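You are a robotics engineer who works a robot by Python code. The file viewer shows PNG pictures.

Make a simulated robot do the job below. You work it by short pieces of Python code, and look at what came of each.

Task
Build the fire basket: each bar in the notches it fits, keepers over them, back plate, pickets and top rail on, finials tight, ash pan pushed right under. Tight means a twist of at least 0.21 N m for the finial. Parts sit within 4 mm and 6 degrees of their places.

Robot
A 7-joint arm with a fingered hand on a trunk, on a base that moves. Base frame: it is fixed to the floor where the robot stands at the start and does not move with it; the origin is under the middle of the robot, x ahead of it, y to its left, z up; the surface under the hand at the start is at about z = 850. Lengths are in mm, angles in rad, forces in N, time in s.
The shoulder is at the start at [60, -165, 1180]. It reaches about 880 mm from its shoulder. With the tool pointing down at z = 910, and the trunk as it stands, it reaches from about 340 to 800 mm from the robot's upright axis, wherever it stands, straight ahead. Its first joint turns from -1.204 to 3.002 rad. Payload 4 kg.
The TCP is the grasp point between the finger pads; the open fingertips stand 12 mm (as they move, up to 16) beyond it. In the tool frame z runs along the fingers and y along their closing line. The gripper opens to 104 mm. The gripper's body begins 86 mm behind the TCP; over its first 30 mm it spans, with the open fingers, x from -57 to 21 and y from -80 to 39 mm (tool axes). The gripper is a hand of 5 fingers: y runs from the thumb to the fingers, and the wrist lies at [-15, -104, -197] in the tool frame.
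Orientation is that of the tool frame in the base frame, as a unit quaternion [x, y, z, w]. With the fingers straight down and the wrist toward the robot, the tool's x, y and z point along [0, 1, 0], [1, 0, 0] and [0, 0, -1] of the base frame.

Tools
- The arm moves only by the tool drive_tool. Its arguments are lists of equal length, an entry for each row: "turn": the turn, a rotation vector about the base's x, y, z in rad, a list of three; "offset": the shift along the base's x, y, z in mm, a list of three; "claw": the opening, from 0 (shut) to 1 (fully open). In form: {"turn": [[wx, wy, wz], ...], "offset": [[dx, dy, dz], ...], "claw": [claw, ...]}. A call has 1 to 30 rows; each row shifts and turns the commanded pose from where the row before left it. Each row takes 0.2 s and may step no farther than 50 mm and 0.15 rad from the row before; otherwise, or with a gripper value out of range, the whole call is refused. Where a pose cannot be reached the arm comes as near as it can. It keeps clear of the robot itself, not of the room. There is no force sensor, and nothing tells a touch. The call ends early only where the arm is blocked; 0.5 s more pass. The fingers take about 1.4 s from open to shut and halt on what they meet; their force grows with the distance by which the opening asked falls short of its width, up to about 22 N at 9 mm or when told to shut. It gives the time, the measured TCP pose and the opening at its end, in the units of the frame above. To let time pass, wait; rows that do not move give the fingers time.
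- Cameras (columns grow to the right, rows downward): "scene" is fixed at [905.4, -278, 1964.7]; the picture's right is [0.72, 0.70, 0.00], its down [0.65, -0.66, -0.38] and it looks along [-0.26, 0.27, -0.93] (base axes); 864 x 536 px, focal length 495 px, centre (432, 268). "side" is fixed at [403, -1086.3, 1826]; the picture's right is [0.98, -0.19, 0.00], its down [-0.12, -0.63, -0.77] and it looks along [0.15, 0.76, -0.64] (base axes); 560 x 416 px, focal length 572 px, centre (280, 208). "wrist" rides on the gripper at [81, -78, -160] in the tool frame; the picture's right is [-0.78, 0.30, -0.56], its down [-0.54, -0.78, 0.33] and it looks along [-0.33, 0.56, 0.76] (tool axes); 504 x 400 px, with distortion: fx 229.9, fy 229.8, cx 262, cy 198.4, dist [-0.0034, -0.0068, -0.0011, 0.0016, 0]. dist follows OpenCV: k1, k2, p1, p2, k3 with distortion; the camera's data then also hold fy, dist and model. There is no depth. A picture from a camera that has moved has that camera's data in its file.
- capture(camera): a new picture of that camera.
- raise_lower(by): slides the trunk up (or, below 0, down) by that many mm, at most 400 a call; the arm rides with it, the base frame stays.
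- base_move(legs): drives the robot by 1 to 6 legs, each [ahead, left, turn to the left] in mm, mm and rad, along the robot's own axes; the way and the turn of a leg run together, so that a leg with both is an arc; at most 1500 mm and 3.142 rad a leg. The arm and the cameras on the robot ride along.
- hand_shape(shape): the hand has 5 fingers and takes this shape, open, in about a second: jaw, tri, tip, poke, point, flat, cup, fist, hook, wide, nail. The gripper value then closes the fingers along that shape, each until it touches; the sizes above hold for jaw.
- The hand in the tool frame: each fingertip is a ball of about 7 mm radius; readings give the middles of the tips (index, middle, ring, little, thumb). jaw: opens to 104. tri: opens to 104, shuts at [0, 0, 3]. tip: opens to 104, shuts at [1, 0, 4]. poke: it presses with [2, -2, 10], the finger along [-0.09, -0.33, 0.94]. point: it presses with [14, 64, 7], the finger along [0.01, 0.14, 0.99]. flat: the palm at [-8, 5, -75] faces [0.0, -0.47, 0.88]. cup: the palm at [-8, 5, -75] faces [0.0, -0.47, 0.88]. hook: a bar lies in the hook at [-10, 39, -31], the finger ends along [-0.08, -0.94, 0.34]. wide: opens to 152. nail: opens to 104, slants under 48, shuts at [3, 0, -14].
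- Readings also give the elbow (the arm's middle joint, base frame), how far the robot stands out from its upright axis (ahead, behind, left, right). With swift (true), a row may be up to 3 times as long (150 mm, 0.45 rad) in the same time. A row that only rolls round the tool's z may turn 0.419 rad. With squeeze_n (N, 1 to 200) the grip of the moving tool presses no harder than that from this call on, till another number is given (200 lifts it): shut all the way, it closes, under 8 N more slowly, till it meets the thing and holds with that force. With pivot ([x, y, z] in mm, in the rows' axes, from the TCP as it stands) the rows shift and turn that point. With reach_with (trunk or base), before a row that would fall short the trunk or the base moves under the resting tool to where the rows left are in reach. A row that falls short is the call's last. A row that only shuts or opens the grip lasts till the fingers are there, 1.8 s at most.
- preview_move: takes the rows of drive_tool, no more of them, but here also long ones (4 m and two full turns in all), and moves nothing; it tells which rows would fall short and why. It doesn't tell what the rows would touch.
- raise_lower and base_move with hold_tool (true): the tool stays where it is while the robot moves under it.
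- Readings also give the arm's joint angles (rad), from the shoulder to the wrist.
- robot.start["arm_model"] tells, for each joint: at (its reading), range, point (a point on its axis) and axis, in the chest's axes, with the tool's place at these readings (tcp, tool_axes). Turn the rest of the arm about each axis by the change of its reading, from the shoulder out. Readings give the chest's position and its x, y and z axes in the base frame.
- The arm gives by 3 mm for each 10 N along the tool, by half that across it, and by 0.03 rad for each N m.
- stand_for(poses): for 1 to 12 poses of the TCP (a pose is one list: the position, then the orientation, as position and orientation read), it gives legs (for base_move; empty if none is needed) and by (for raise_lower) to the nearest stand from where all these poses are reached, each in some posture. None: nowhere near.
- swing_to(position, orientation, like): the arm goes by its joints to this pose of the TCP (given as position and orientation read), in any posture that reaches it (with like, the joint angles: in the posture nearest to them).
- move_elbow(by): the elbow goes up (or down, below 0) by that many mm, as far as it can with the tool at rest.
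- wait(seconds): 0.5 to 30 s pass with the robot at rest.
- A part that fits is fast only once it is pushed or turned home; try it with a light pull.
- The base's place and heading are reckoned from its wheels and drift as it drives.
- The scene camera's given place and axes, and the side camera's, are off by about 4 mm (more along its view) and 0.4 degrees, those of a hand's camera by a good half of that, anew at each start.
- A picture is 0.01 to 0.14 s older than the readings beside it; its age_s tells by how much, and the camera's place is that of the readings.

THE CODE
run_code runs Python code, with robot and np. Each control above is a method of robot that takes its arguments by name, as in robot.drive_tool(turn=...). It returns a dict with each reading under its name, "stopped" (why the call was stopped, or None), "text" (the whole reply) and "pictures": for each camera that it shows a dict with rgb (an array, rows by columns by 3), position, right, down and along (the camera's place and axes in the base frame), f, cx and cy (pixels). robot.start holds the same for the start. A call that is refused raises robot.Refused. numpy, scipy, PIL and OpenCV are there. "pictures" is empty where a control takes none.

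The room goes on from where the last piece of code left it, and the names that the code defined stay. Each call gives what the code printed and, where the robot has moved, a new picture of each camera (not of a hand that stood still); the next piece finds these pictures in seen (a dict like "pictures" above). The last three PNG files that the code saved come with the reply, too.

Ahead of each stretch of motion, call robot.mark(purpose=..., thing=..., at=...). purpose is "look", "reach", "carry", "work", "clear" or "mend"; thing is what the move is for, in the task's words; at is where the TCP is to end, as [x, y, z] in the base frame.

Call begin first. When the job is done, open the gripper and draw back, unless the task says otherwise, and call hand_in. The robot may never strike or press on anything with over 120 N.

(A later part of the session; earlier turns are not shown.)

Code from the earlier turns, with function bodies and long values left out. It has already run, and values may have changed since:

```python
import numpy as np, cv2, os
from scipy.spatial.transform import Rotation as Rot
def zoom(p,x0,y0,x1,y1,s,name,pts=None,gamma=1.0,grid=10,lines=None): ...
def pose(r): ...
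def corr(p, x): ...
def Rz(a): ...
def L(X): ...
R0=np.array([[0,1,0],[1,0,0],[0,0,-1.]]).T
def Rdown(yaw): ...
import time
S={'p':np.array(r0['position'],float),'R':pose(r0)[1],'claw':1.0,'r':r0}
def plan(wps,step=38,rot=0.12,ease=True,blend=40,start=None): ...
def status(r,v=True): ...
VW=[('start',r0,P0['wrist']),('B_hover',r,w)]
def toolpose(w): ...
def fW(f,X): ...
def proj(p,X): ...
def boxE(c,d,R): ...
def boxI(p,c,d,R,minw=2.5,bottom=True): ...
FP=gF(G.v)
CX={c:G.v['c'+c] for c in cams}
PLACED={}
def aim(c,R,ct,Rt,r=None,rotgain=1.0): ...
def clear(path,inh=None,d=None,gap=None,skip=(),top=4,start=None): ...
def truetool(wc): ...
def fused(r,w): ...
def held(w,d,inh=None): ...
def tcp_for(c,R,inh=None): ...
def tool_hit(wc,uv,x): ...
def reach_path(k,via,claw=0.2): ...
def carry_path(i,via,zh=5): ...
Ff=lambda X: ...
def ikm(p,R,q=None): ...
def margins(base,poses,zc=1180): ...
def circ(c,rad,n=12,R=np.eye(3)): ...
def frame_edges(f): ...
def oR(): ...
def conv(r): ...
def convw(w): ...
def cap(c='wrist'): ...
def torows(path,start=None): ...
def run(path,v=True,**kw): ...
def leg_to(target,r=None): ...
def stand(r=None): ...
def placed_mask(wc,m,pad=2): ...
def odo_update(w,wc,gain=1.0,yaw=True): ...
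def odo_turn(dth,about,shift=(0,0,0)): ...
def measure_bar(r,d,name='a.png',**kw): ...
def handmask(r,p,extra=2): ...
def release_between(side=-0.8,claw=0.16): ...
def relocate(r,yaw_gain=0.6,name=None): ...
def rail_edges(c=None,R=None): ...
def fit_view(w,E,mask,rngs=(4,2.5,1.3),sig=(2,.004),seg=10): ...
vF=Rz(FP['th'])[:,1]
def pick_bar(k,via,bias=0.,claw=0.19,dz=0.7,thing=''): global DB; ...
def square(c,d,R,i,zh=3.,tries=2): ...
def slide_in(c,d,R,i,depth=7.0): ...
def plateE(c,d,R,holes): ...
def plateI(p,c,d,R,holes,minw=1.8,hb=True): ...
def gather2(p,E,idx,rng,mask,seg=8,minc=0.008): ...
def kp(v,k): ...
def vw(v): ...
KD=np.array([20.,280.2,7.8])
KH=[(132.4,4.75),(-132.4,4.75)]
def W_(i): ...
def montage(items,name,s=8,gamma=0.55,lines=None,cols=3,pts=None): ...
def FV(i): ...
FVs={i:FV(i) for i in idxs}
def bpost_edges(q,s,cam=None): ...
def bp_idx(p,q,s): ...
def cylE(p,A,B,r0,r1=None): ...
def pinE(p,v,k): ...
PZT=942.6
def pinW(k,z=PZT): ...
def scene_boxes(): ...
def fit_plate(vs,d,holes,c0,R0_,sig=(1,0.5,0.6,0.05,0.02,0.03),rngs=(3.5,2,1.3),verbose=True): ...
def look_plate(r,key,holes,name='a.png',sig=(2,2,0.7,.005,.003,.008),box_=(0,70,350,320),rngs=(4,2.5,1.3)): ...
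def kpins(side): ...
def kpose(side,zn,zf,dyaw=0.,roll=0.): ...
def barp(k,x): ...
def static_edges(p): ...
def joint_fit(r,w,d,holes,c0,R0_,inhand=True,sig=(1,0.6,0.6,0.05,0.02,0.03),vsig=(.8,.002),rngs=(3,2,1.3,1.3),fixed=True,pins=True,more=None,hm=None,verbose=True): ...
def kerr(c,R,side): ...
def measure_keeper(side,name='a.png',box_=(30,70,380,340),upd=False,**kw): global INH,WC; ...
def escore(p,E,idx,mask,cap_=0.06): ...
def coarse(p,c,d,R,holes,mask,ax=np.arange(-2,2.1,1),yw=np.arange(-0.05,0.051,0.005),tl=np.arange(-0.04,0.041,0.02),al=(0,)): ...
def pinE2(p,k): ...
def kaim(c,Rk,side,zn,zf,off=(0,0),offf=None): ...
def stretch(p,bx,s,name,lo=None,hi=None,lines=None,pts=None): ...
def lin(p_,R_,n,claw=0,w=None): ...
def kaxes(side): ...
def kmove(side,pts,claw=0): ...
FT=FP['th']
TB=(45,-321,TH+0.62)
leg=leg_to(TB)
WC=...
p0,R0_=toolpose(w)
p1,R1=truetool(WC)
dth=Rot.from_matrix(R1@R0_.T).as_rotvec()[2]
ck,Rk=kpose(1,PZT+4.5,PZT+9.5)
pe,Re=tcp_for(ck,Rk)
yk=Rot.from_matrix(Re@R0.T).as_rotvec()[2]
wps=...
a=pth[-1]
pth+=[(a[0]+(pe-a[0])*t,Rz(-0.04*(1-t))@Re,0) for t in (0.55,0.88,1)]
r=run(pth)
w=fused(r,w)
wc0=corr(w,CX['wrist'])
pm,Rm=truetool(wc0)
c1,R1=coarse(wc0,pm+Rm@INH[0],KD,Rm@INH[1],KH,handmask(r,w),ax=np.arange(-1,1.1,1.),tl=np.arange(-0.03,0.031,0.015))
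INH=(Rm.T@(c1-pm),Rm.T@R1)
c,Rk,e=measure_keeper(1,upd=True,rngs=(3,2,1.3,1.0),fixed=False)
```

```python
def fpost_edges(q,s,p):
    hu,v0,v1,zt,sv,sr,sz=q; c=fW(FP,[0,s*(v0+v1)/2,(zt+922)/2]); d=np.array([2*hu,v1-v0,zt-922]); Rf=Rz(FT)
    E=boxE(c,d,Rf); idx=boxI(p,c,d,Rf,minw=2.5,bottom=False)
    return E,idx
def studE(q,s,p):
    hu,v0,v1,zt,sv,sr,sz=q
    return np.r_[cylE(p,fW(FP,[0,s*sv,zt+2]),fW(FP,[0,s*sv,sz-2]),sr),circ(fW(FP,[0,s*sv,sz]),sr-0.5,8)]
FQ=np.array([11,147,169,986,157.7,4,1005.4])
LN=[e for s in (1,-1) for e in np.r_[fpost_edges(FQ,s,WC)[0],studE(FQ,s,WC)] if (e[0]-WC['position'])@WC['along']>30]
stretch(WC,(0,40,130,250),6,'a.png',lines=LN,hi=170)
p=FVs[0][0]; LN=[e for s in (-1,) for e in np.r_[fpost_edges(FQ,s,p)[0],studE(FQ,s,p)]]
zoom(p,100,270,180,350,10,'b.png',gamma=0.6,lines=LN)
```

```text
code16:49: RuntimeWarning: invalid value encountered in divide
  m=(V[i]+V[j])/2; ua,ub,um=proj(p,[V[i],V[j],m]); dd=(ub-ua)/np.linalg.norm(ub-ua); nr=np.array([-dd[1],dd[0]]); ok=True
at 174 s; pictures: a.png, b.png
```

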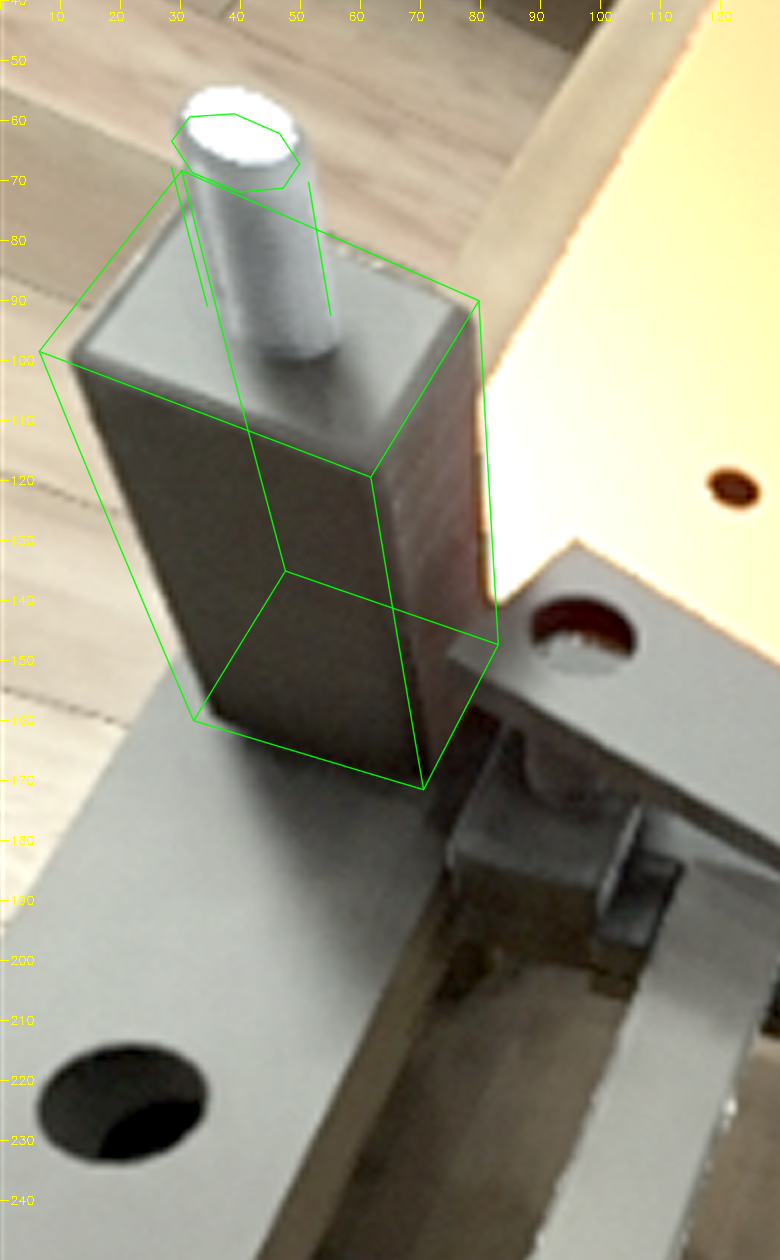

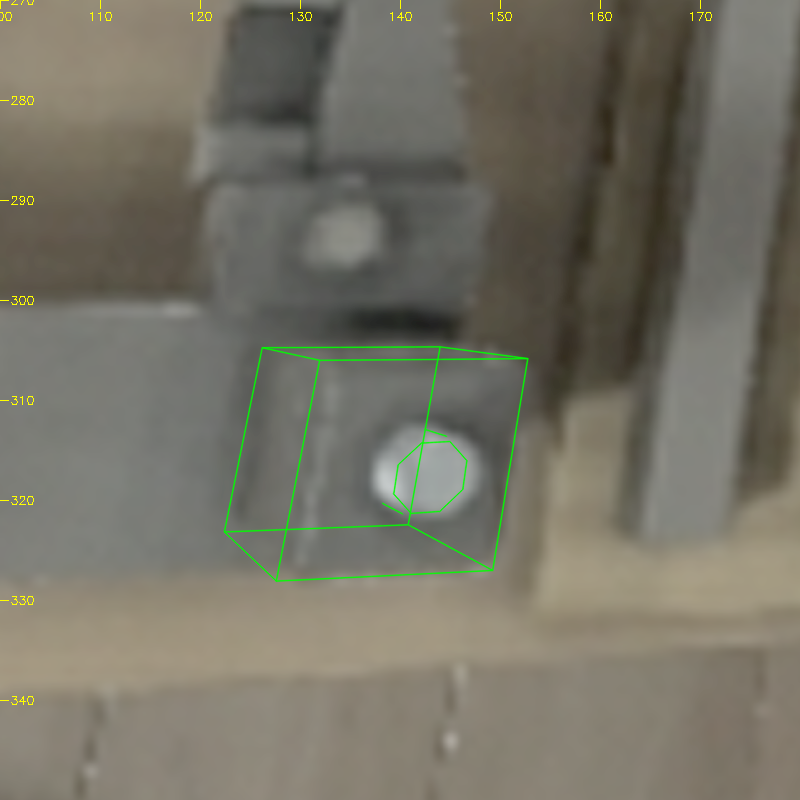

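```python
x_,y_=kaxes(1)
ct,Rt=kpose(1,PZT+1.5,PZT+8.0,dyaw=0.0,roll=0); p_,R_=aim(c,Rk,ct+0.4*x_,Rt)
print(np.round(L(p_-S['p']),1),Rot.from_matrix(R_@S['R'].T).as_rotvec().round(3))
r=run(lin(p_,R_,3))
c,Rk,e=measure_keeper(1,upd=True,rngs=(3,2,1.3,1.0),fixed=False); print(np.round(INH[0],2),np.round(Rot.from_matrix(R0@INH[1]).as_rotvec()*1000,1))
stretch(WC,(70,120,130,185),16,'b.png',lines=list(circ(pinW('FL'),4,12)),hi=170)
```

```text
[ 0.8 -1.  -3.4] [0.001 0.003 0.016]
t=174.9 pos [476.2 237.9 954. ] err [-0.8  0.  -0.1] rot err [-1.   4.8  1.1] gap 13.8 q [ 1.64  0.51 -1.75  1.56 -1.79  0.82 -2.68] 
n [34, 0, 103, 40] rms [0.8, 0.7, 1.9] view [ 0.05 -0.7  -0.67] [-0.7  2.4 -0.2] 
 shift [ 0.01  1.81 -0.64] turn [ -18.1 -108.2   -4. ] sd [0.23 0.43 0.53] [ 9.3 14.4  3.4] [0.42 0.32 0.23]
hole-pin (across,along,up): near [ 0.44  1.24 -1.73] far [0.34 1.65 9.5 ] roll -107 chest [154.0, -281.4, 1182.5]
[ 3.26 -0.73  4.83] [ -35.  -105.3   -1.8]
at 175 s; pictures: scene, wrist, side, a.png, b.png
```

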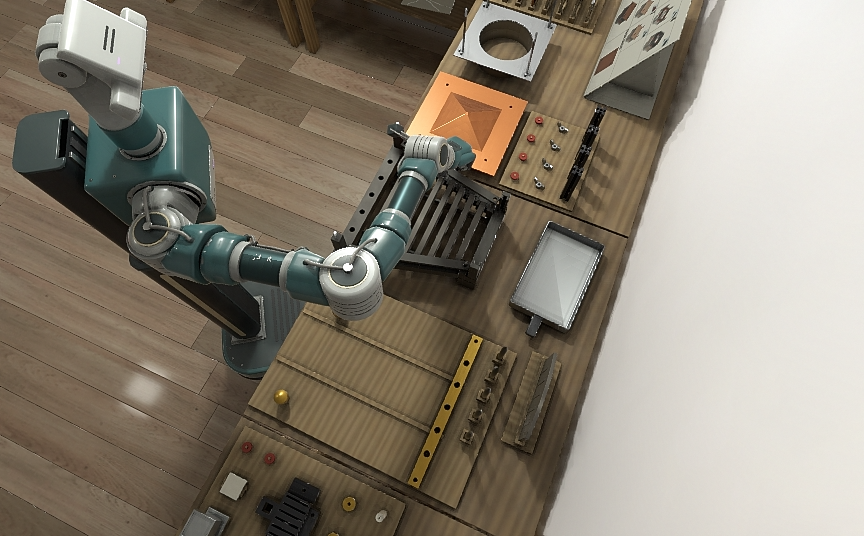

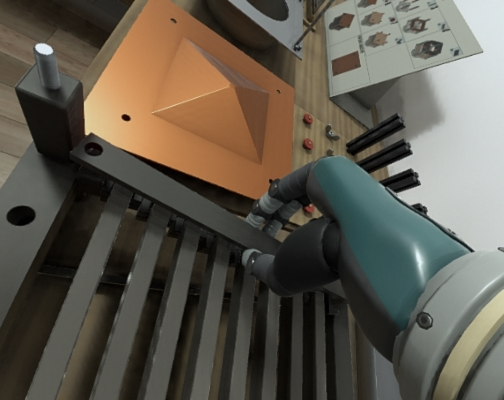

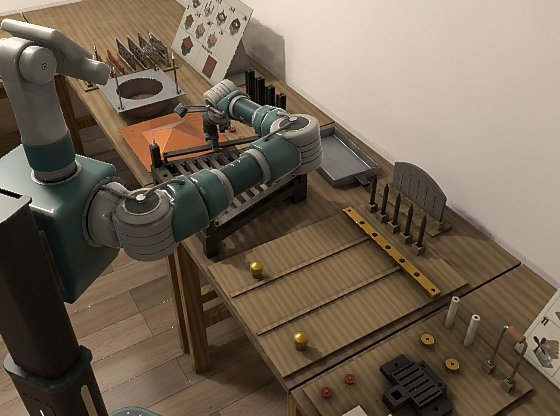

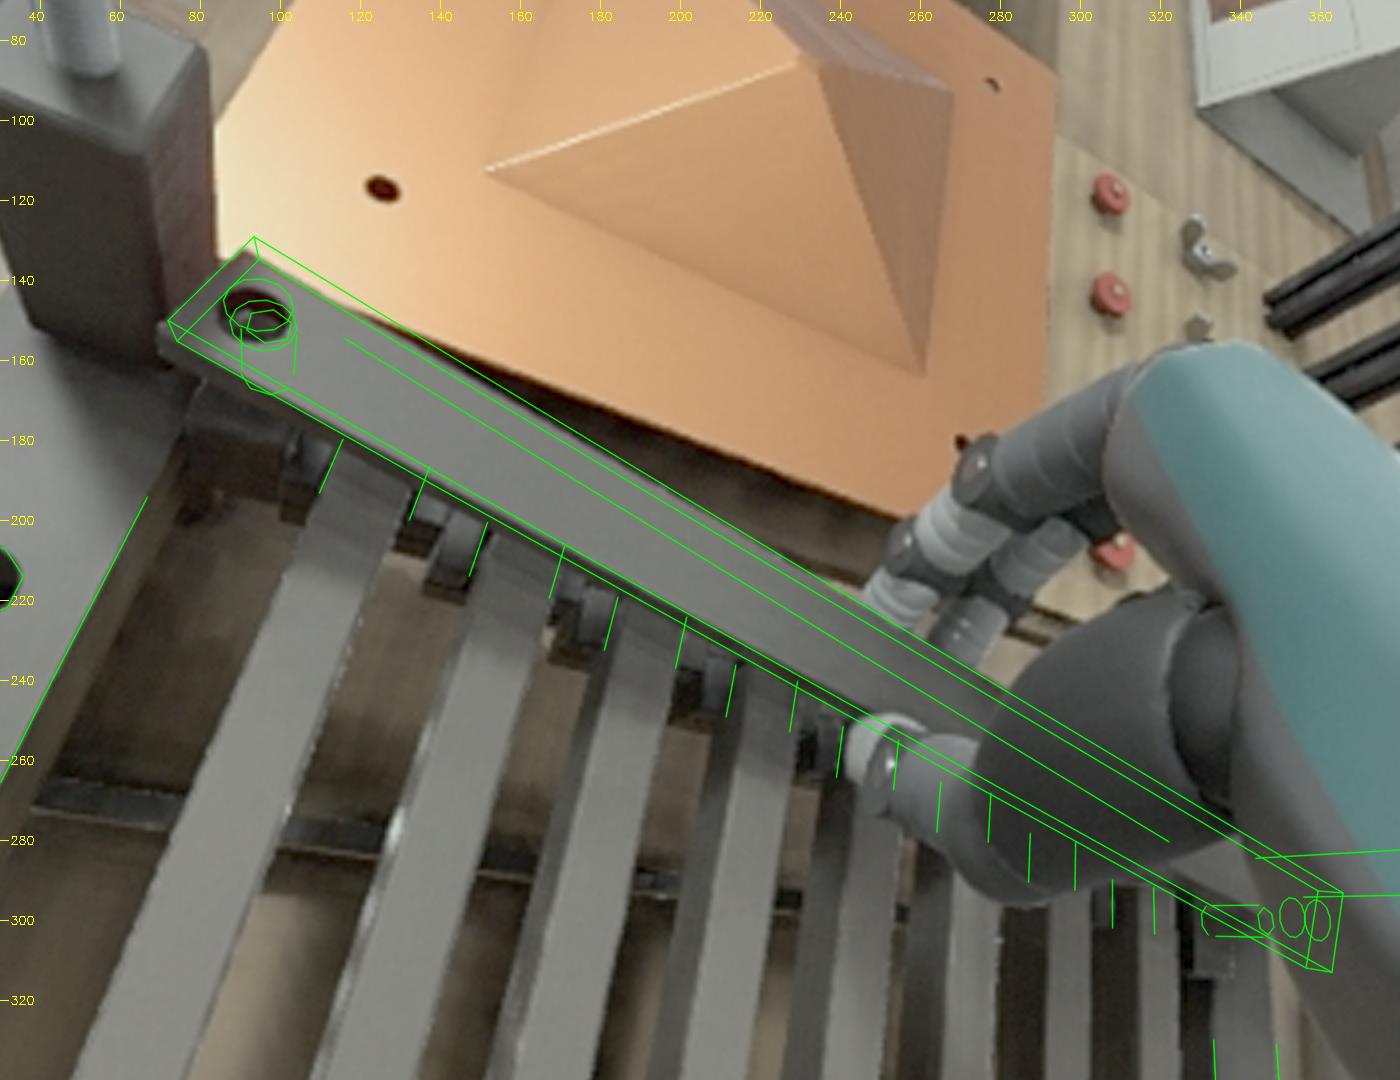

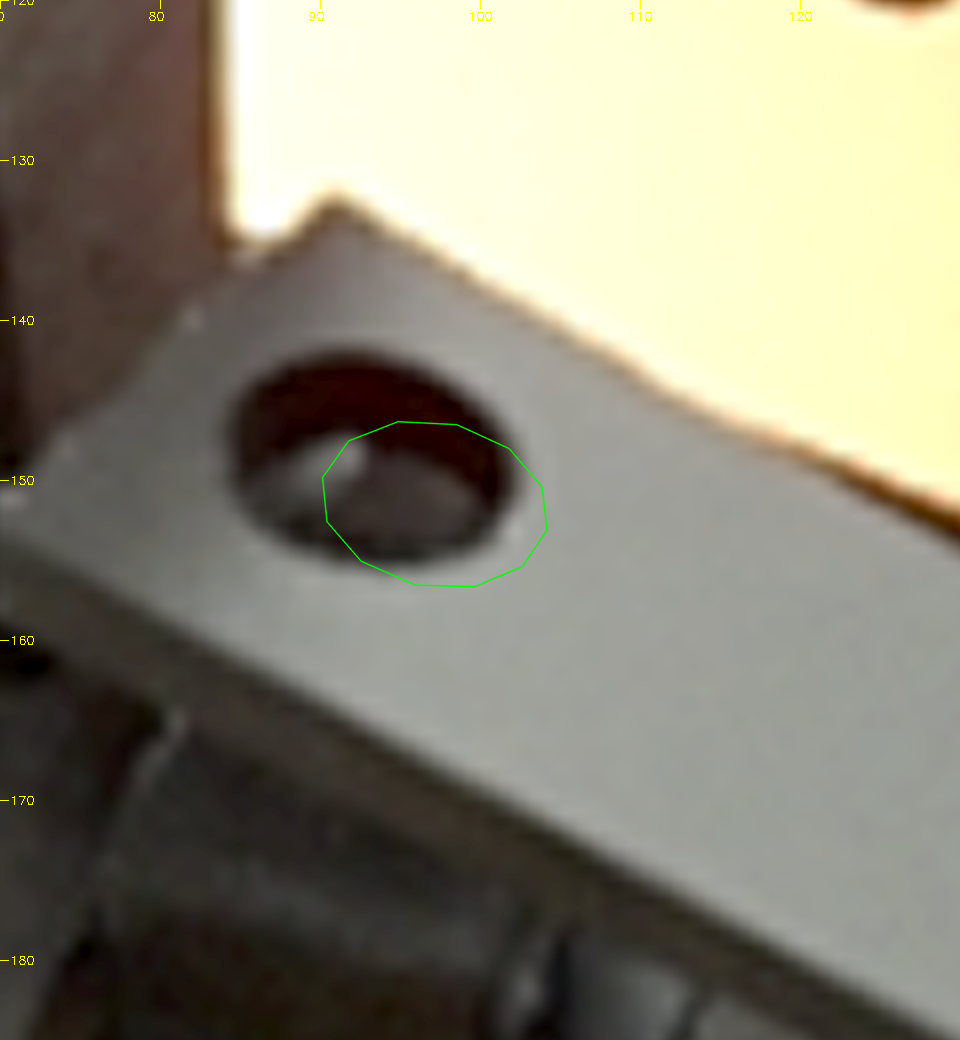

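```python
def set_inh(t,rv): 
    global INH
    INH=(np.array(t,float),R0.T@Rot.from_rotvec(np.array(rv)/1000).as_matrix())
def mk2(side,**kw):
    global INH
    time.sleep(0.3); r=S['r']; w,_=cap(); w=fused(r,w); wc0=corr(w,CX['wrist']); pm,Rm=truetool(wc0)
    c1,R1=coarse(wc0,pm+Rm@INH[0],KD,Rm@INH[1],KH,handmask(r,w),ax=np.arange(-0.7,0.8,0.7),yw=np.arange(-0.04,0.041,0.004),tl=np.arange(-0.024,0.025,0.012))
    INH=(Rm.T@(c1-pm),Rm.T@R1)
    c,Rk,e=measure_keeper(side,upd=True,rngs=(2.2,1.5,1.2,1.0),fixed=False,sig=(0.6,0.6,0.6,0.015,0.02,0.02),**kw); print('inh',np.round(INH[0],2),np.round(Rot.from_matrix(R0@INH[1]).as_rotvec()*1000,1),r['fingertips'])
    k='FL' if side>0 else 'BR'; u,v=proj(WC,pinW(k))[0]
    stretch(WC,(u-30,v-30,u+30,v+30),14,'b.png',lines=list(circ(pinW(k),3.15,12))+list(plateE(c,KD,Rk,KH)[12:]),hi=170)
    return c,Rk,e
set_inh([1.46,-0.73,4.16],[-17,3,1.2])
c,Rk,e=mk2(1)
```

```text
[[10.47, 0.0, 0.0, 0.012, 0.032], [10.287, 0.0, 0.0, 0.012, 0.036], [10.278, 0.0, 0.0, 0.0, 0.028]]
n [35, 2, 102, 76] rms [0.8, 0.6, 0.4, 0.9] view [ 0.18 -0.62 -0.76] [-1.3  2.3  0.7] 
 shift [ 0.12 -0.84  0.03] turn [19.8  8.5  9.8] sd [0.21 0.21 0.49] [6.3 6.9 2.8] [0.41 0.31 0.21]
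hole-pin (across,along,up): near [-6.09 -1.34  5.69] far [ 5.87 -0.89  3.62] roll 11 chest [154.0, -281.4, 1182.5]
inh [ 0.62 -0.59  4.13] [14.8 12.1 42.9] [[8.9, 12.7, 4.2], [-8.8, 14.2, 4.4], [-25.8, -4.8, -65.8], [-37.0, -5.6, -70.9], [-0.3, -14.8, 1.3]]
at 175 s; pictures: a.png, b.png
```

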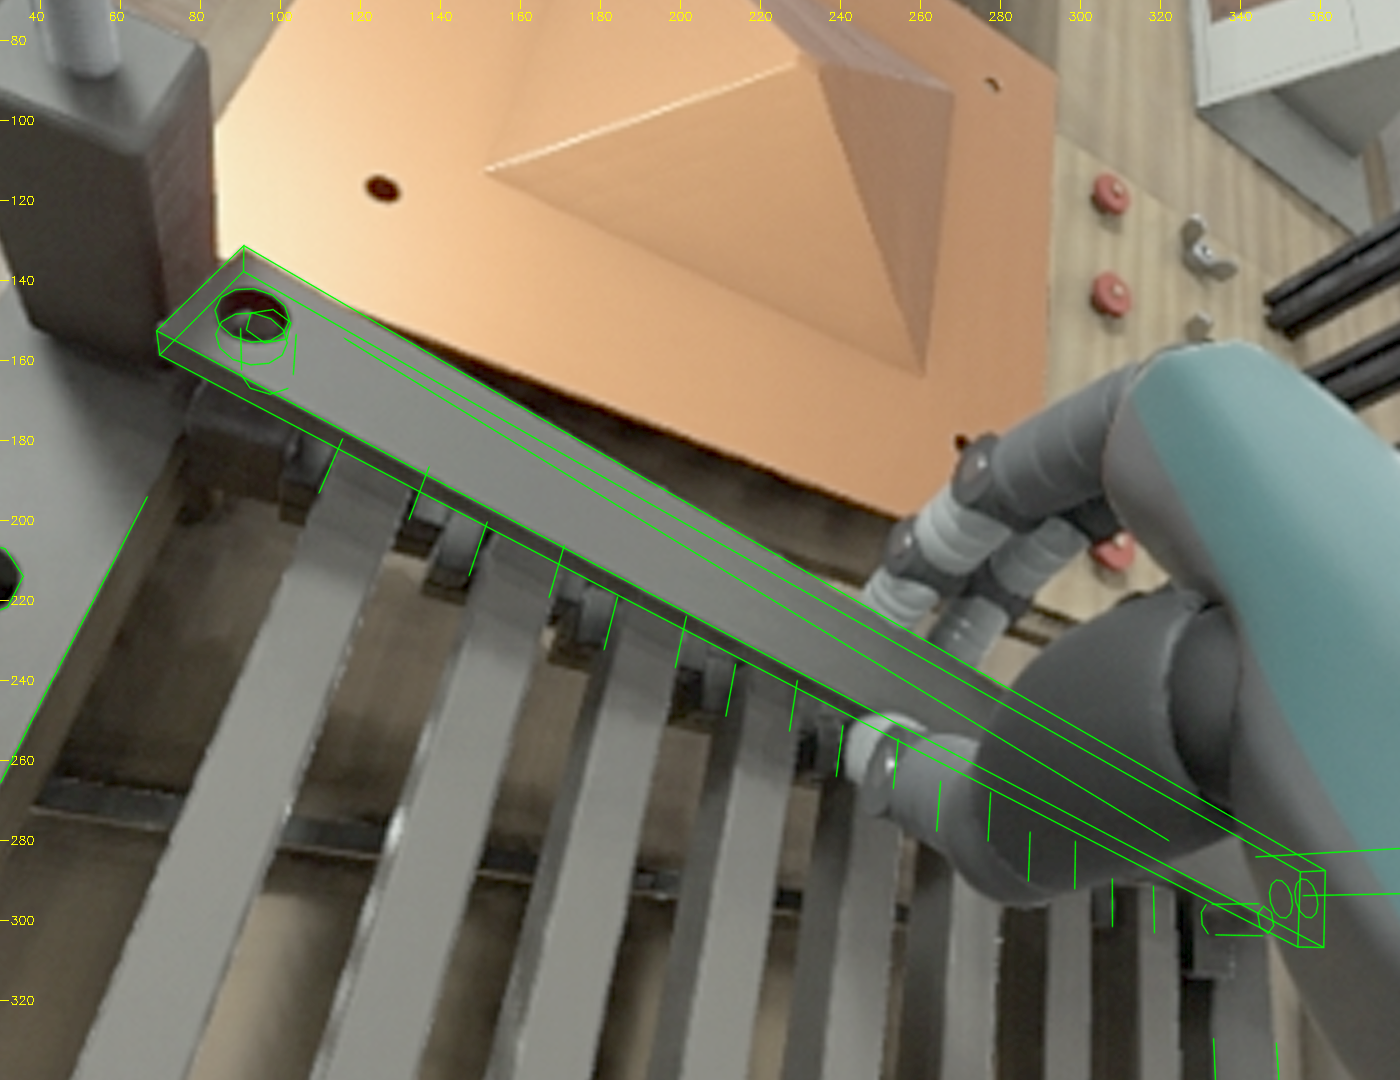

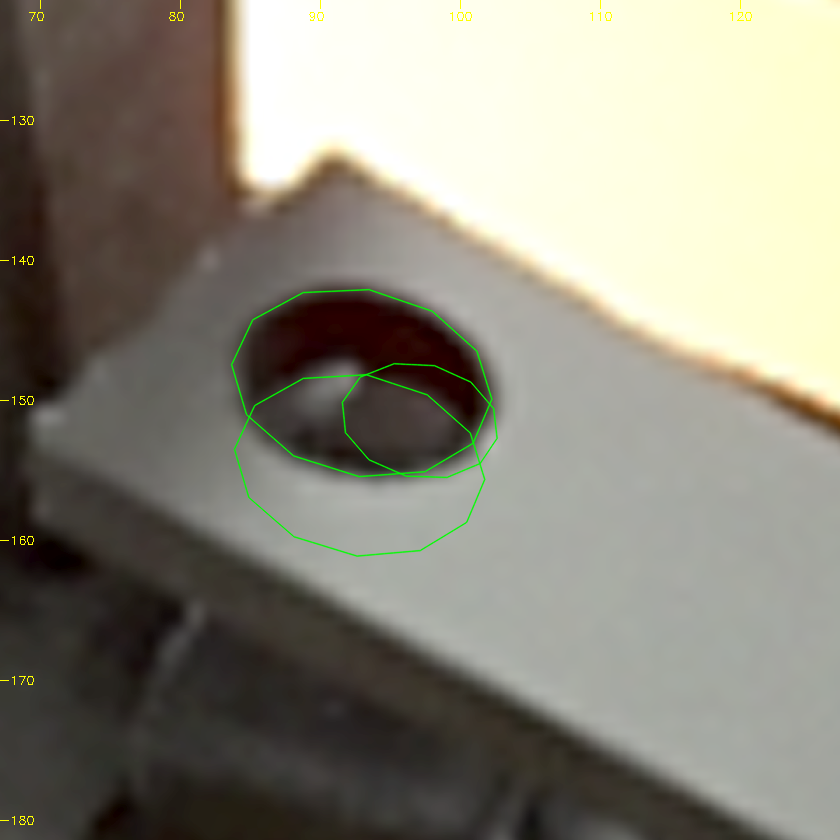

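```python
set_inh([1.1,-0.65,4.15],[-8,5,30])
c,Rk,e=measure_keeper(1,upd=True,rngs=(2,1.3,1.0),fixed=False,sig=(0.6,0.6,0.4,0.015,0.003,0.02)); print('inh',np.round(INH[0],2),np.round(Rot.from_matrix(R0@INH[1]).as_rotvec()*1000,1))
ct,Rt=kpose(1,PZT+1.8,PZT+7.8,dyaw=0.004,roll=0); p_,R_=aim(c,Rk,ct+0.3*x_,Rt)
print(np.round(L(p_-S['p']),1),Rot.from_matrix(R_@S['R'].T).as_rotvec().round(3))
r=run(lin(p_,R_,5))
c,Rk,e=mk2(1)
```

```text
n [35, 3, 102, 75] rms [0.8, 0.8, 0.5, 1.0] view [ 0.13 -0.68 -0.68] [-1.3  2.2  0.4] 
 shift [-0.18  0.1   0.55] turn [4.2 3.6 4.7] sd [0.16 0.16 0.33] [2.7 6.8 1.3] [0.41 0.31 0.21]
hole-pin (across,along,up): near [-5.21 -0.75  3.66] far [ 4.66 -0.38  6.55] roll 8 chest [154.0, -281.4, 1182.5]
inh [ 1.2  -0.83  3.6 ] [-3.8  8.7 34.7]
[-0.5  0.6 -0.3] [ 0.009 -0.011 -0.033]
t=176.3 pos [475.7 238.  954.7] err [-0.7 -0.3  0.9] rot err [2.7 2.1 6.4] gap 13.8 q [ 1.64  0.51 -1.76  1.58 -1.85  0.82 -2.61] 
[[10.313, 0.0, 0.0, 0.0, -0.0], [10.298, 0.0, 0.0, 0.0, 0.004], [10.228, 0.0, 0.0, -0.012, -0.0]]
n [32, 1, 129, 78] rms [0.8, 1.3, 0.9, 0.9] view [-0.22 -0.58 -0.3 ] [-0.9  2.2  0.8] 
 shift [ 0.1  -0.69 -0.11] turn [12.8  6.6  8.9] sd [0.22 0.22 0.49] [6.4 7.  2.8] [0.41 0.31 0.23]
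hole-pin (across,along,up): near [-2.23 -0.26  3.19] far [ 2.23 -0.04  5.89] roll 2 chest [154.0, -281.5, 1182.5]
inh [ 0.51 -0.7   3.71] [ 9.  15.5 43.5] [[8.9, 12.7, 4.2], [-8.8, 14.2, 4.4], [-25.8, -4.8, -65.8], [-37.0, -5.6, -70.9], [-0.3, -14.8, 1.3]]
at 176 s; pictures: scene, wrist, side, a.png, b.png
```

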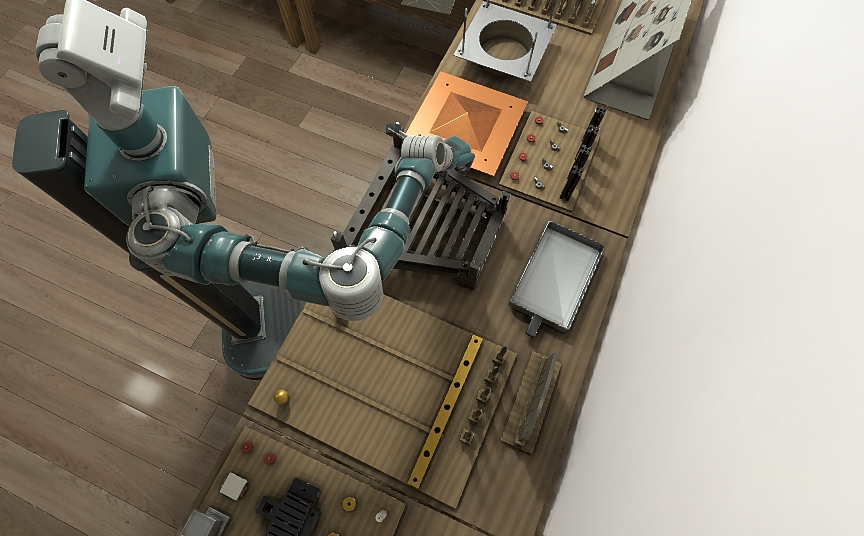

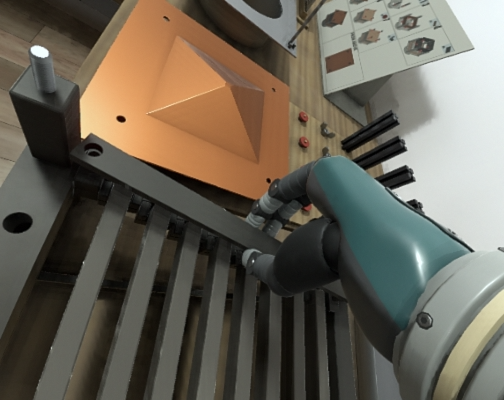

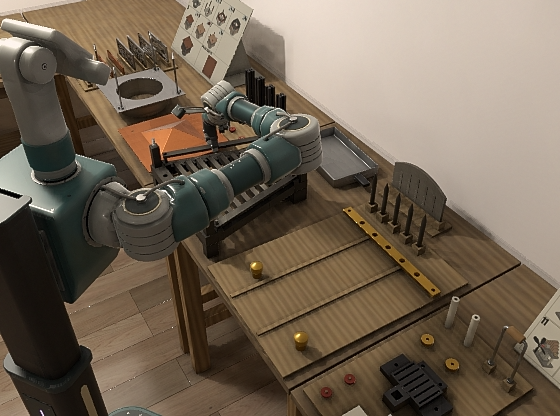

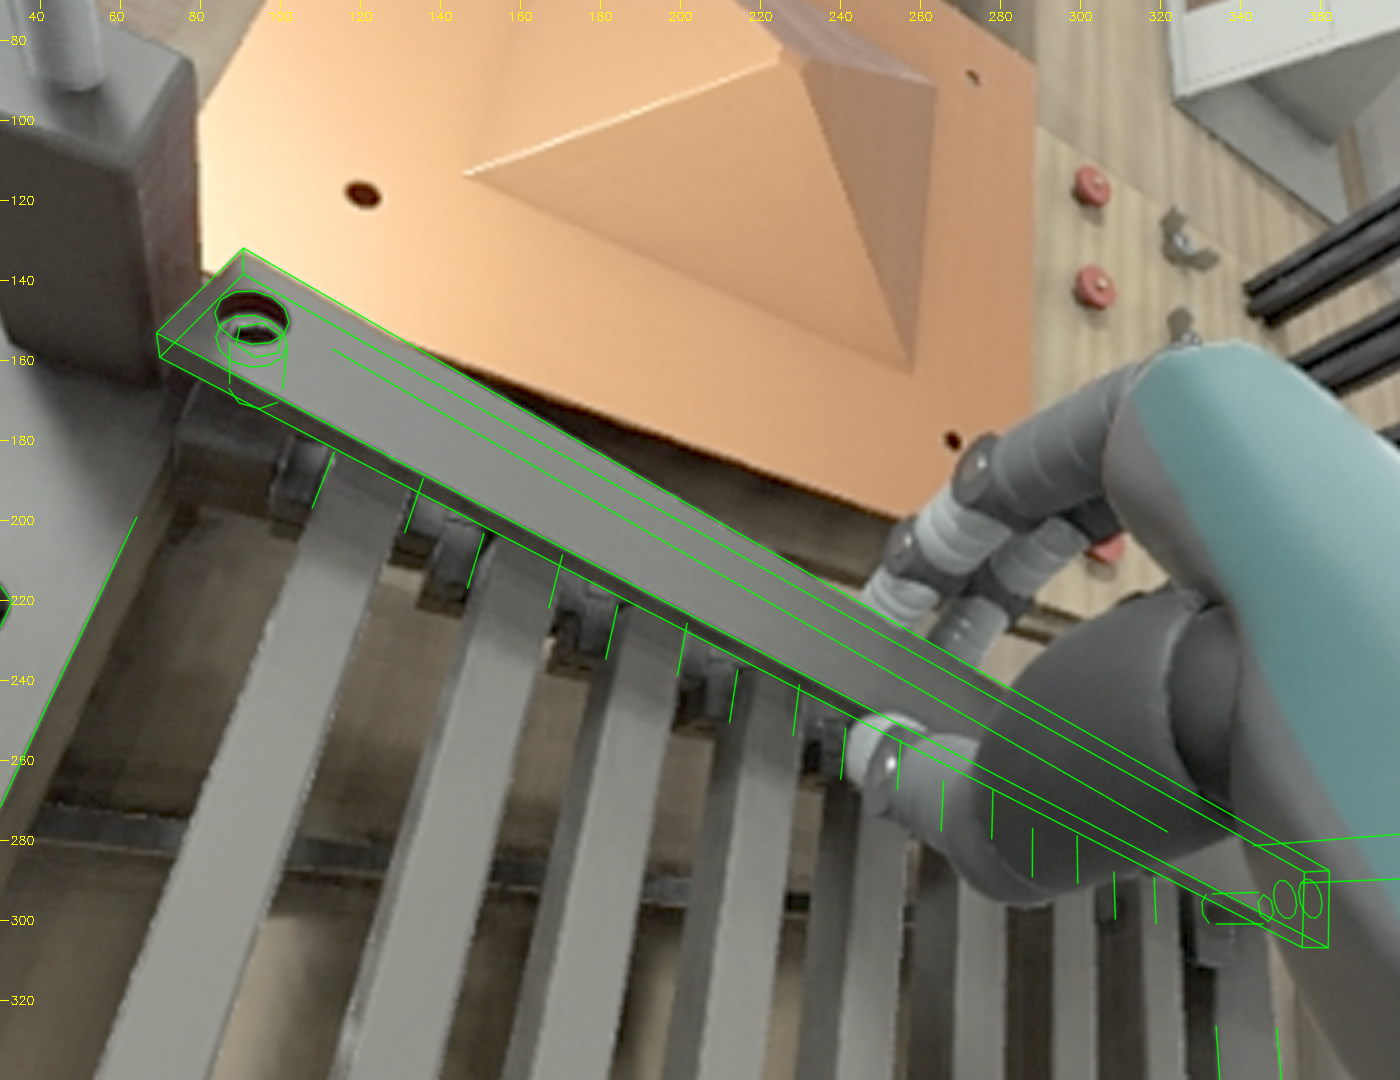

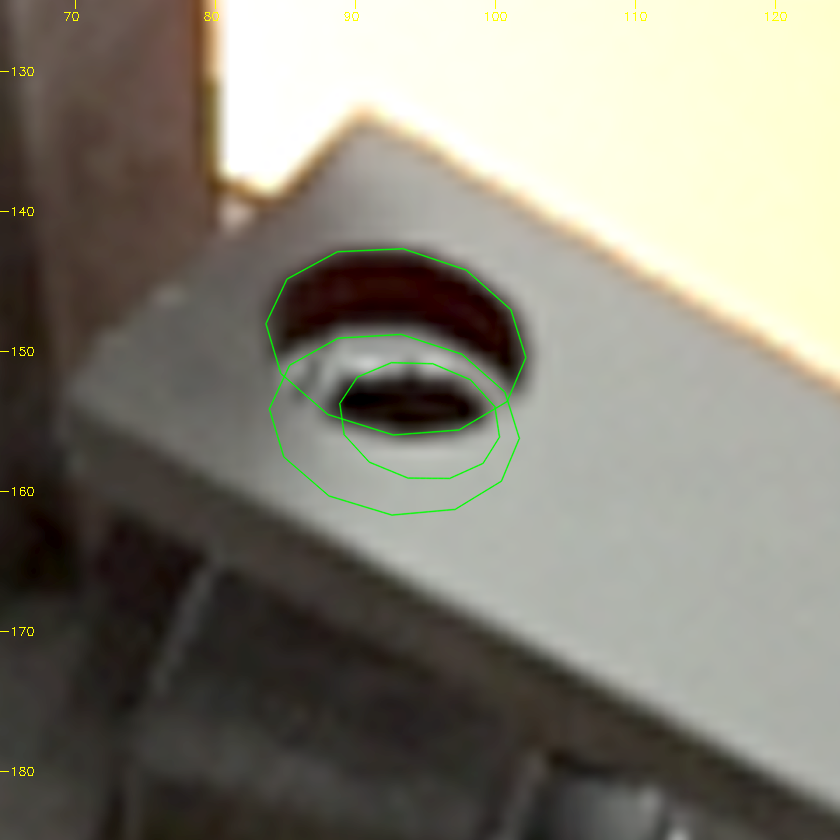

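```python
r=kmove(1,[(0,0,-0.5,-0.004),(0.1,0,-1.5,-0.009),(0.1,0,-2.8,-0.0125),(0.1,0,-4.2,-0.014),(0.1,0,-5.2,-0.014)])
c,Rk,e=mk2(1)
```

```text
t=177.6 pos [476.2 239.5 949.3] err [-0.2  1.1  0.7] rot err [-5.  -0.1  2.3] gap 14.0 q [ 1.64  0.5  -1.77  1.57 -1.86  0.83 -2.58] 
[[9.844, 0.0, 0.0, 0.024, -0.0], [9.509, 0.0, 0.0, 0.024, -0.004], [9.477, 0.0, 0.0, 0.012, -0.004]]
n [30, 0, 114, 74] rms [1.1, 0.7, 0.9] view [-0.45  0.22 -0.76] [-0.6  0.8  0.1] 
 shift [-0.06  0.38 -0.31] turn [-1.8 -2.1 -1.2] sd [0.22 0.21 0.49] [6.3 7.1 2.8] [0.42 0.32 0.23]
hole-pin (across,along,up): near [ 0.51 -0.62  0.79] far [ 0.22 -0.43 -1.96] roll 9 chest [153.9, -281.4, 1182.5]
inh [ 0.89 -0.78  4.01] [31.2 14.  42. ] [[8.9, 12.7, 4.2], [-8.3, 14.3, 4.0], [-25.8, -4.8, -65.8], [-37.0, -5.6, -70.9], [0.7, -14.4, 2.4]]
at 178 s; pictures: scene, wrist, side, a.png, b.png
```

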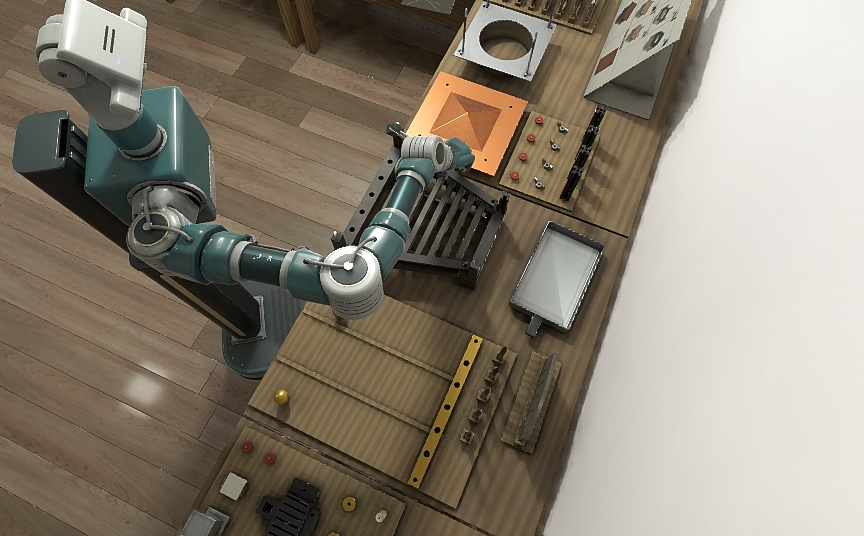

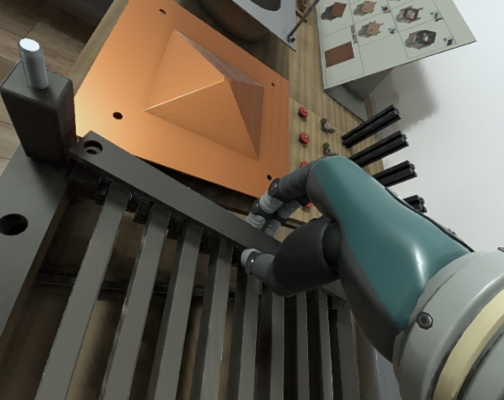

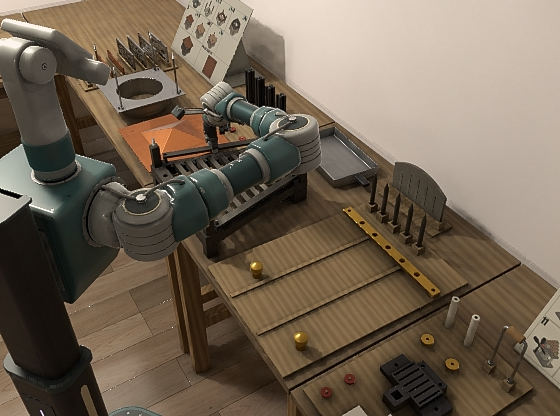

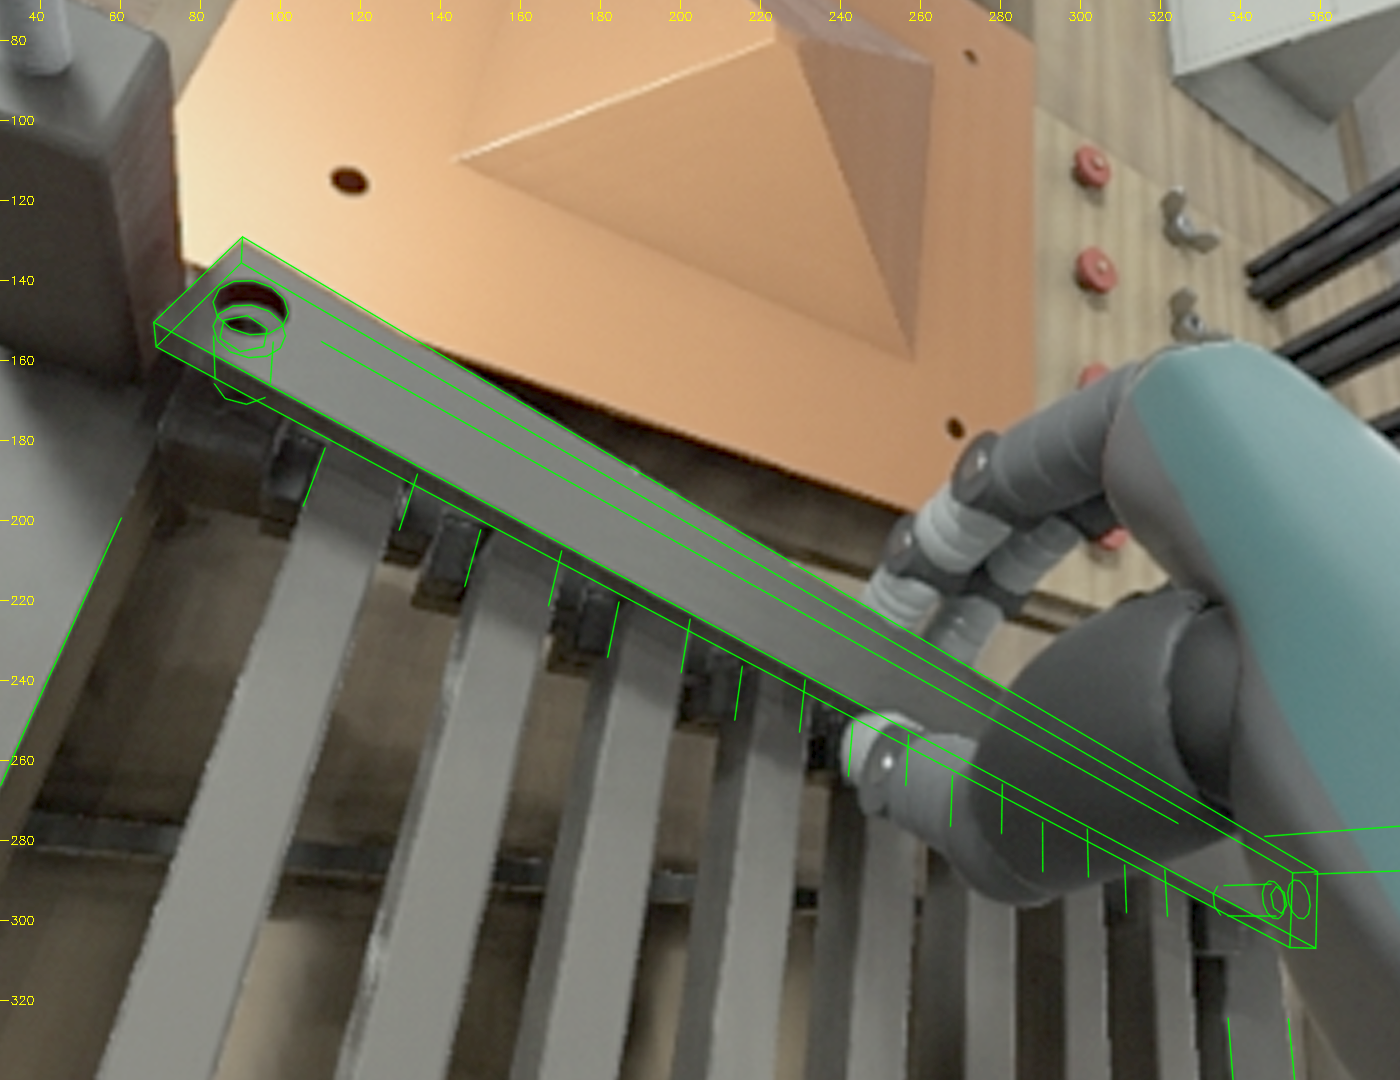

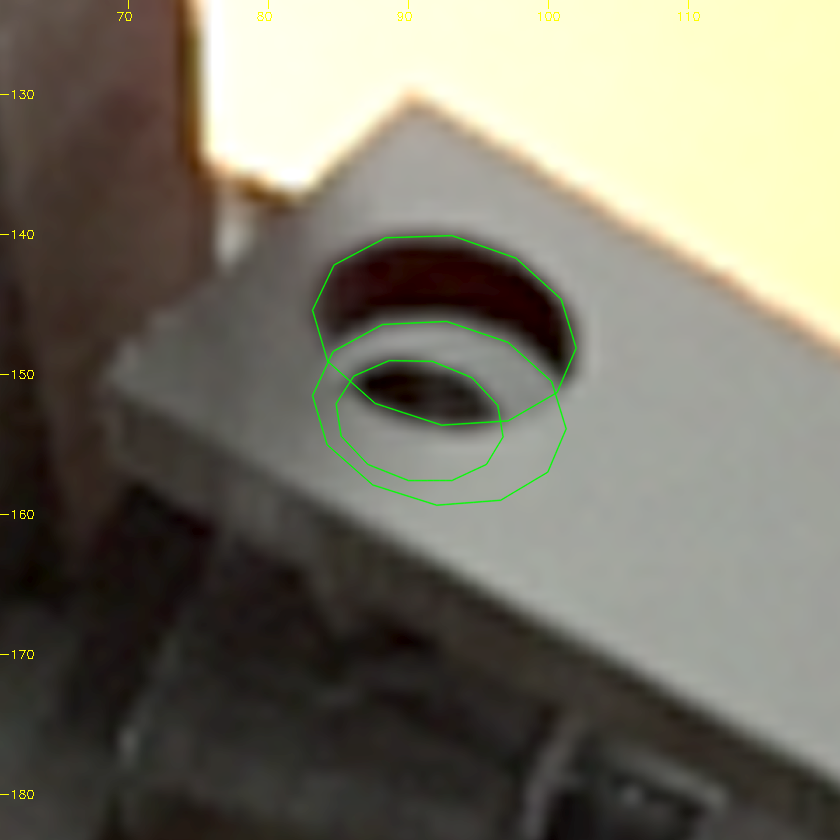

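```python
r=kmove(1,[(-0.5,0.1,0,0.003),(-1.1,0.3,0,0.006),(-1.5,0.4,-0.3,0.008),(-1.3,0.4,-1.0,0.008)])
c,Rk,e=mk2(1)
```

```text
t=178.8 pos [476.6 236.6 948.8] err [ 0.5 -0.5  1.2] rot err [ 3.  -3.9  4.4] gap 14.0 q [ 1.64  0.51 -1.77  1.58 -1.87  0.82 -2.58] 
[[9.587, 0.0, 0.0, 0.0, -0.008], [9.481, 0.0, 0.0, 0.012, -0.004], [9.401, 0.0, 0.0, 0.012, -0.0]]
n [33, 0, 117, 71] rms [0.9, 0.8, 0.9] view [ 0.01 -0.65 -0.99] [-0.3 -1.2  2.6] 
 shift [ 0.1  -0.02 -0.22] turn [ 8.5 -1.7  5.6] sd [0.23 0.2  0.49] [6.3 7.3 2.8] [0.41 0.31 0.23]
hole-pin (across,along,up): near [-1.74  0.25  0.75] far [-0.24  0.47 -3.83] roll -0 chest [154.0, -281.5, 1182.5]
inh [ 0.88 -0.68  4.23] [39.7 12.5 39.5] [[8.9, 12.7, 4.2], [-8.3, 14.3, 4.0], [-25.8, -4.8, -65.8], [-37.0, -5.6, -70.9], [0.7, -14.4, 2.4]]
at 179 s; pictures: scene, wrist, side, a.png, b.png
```

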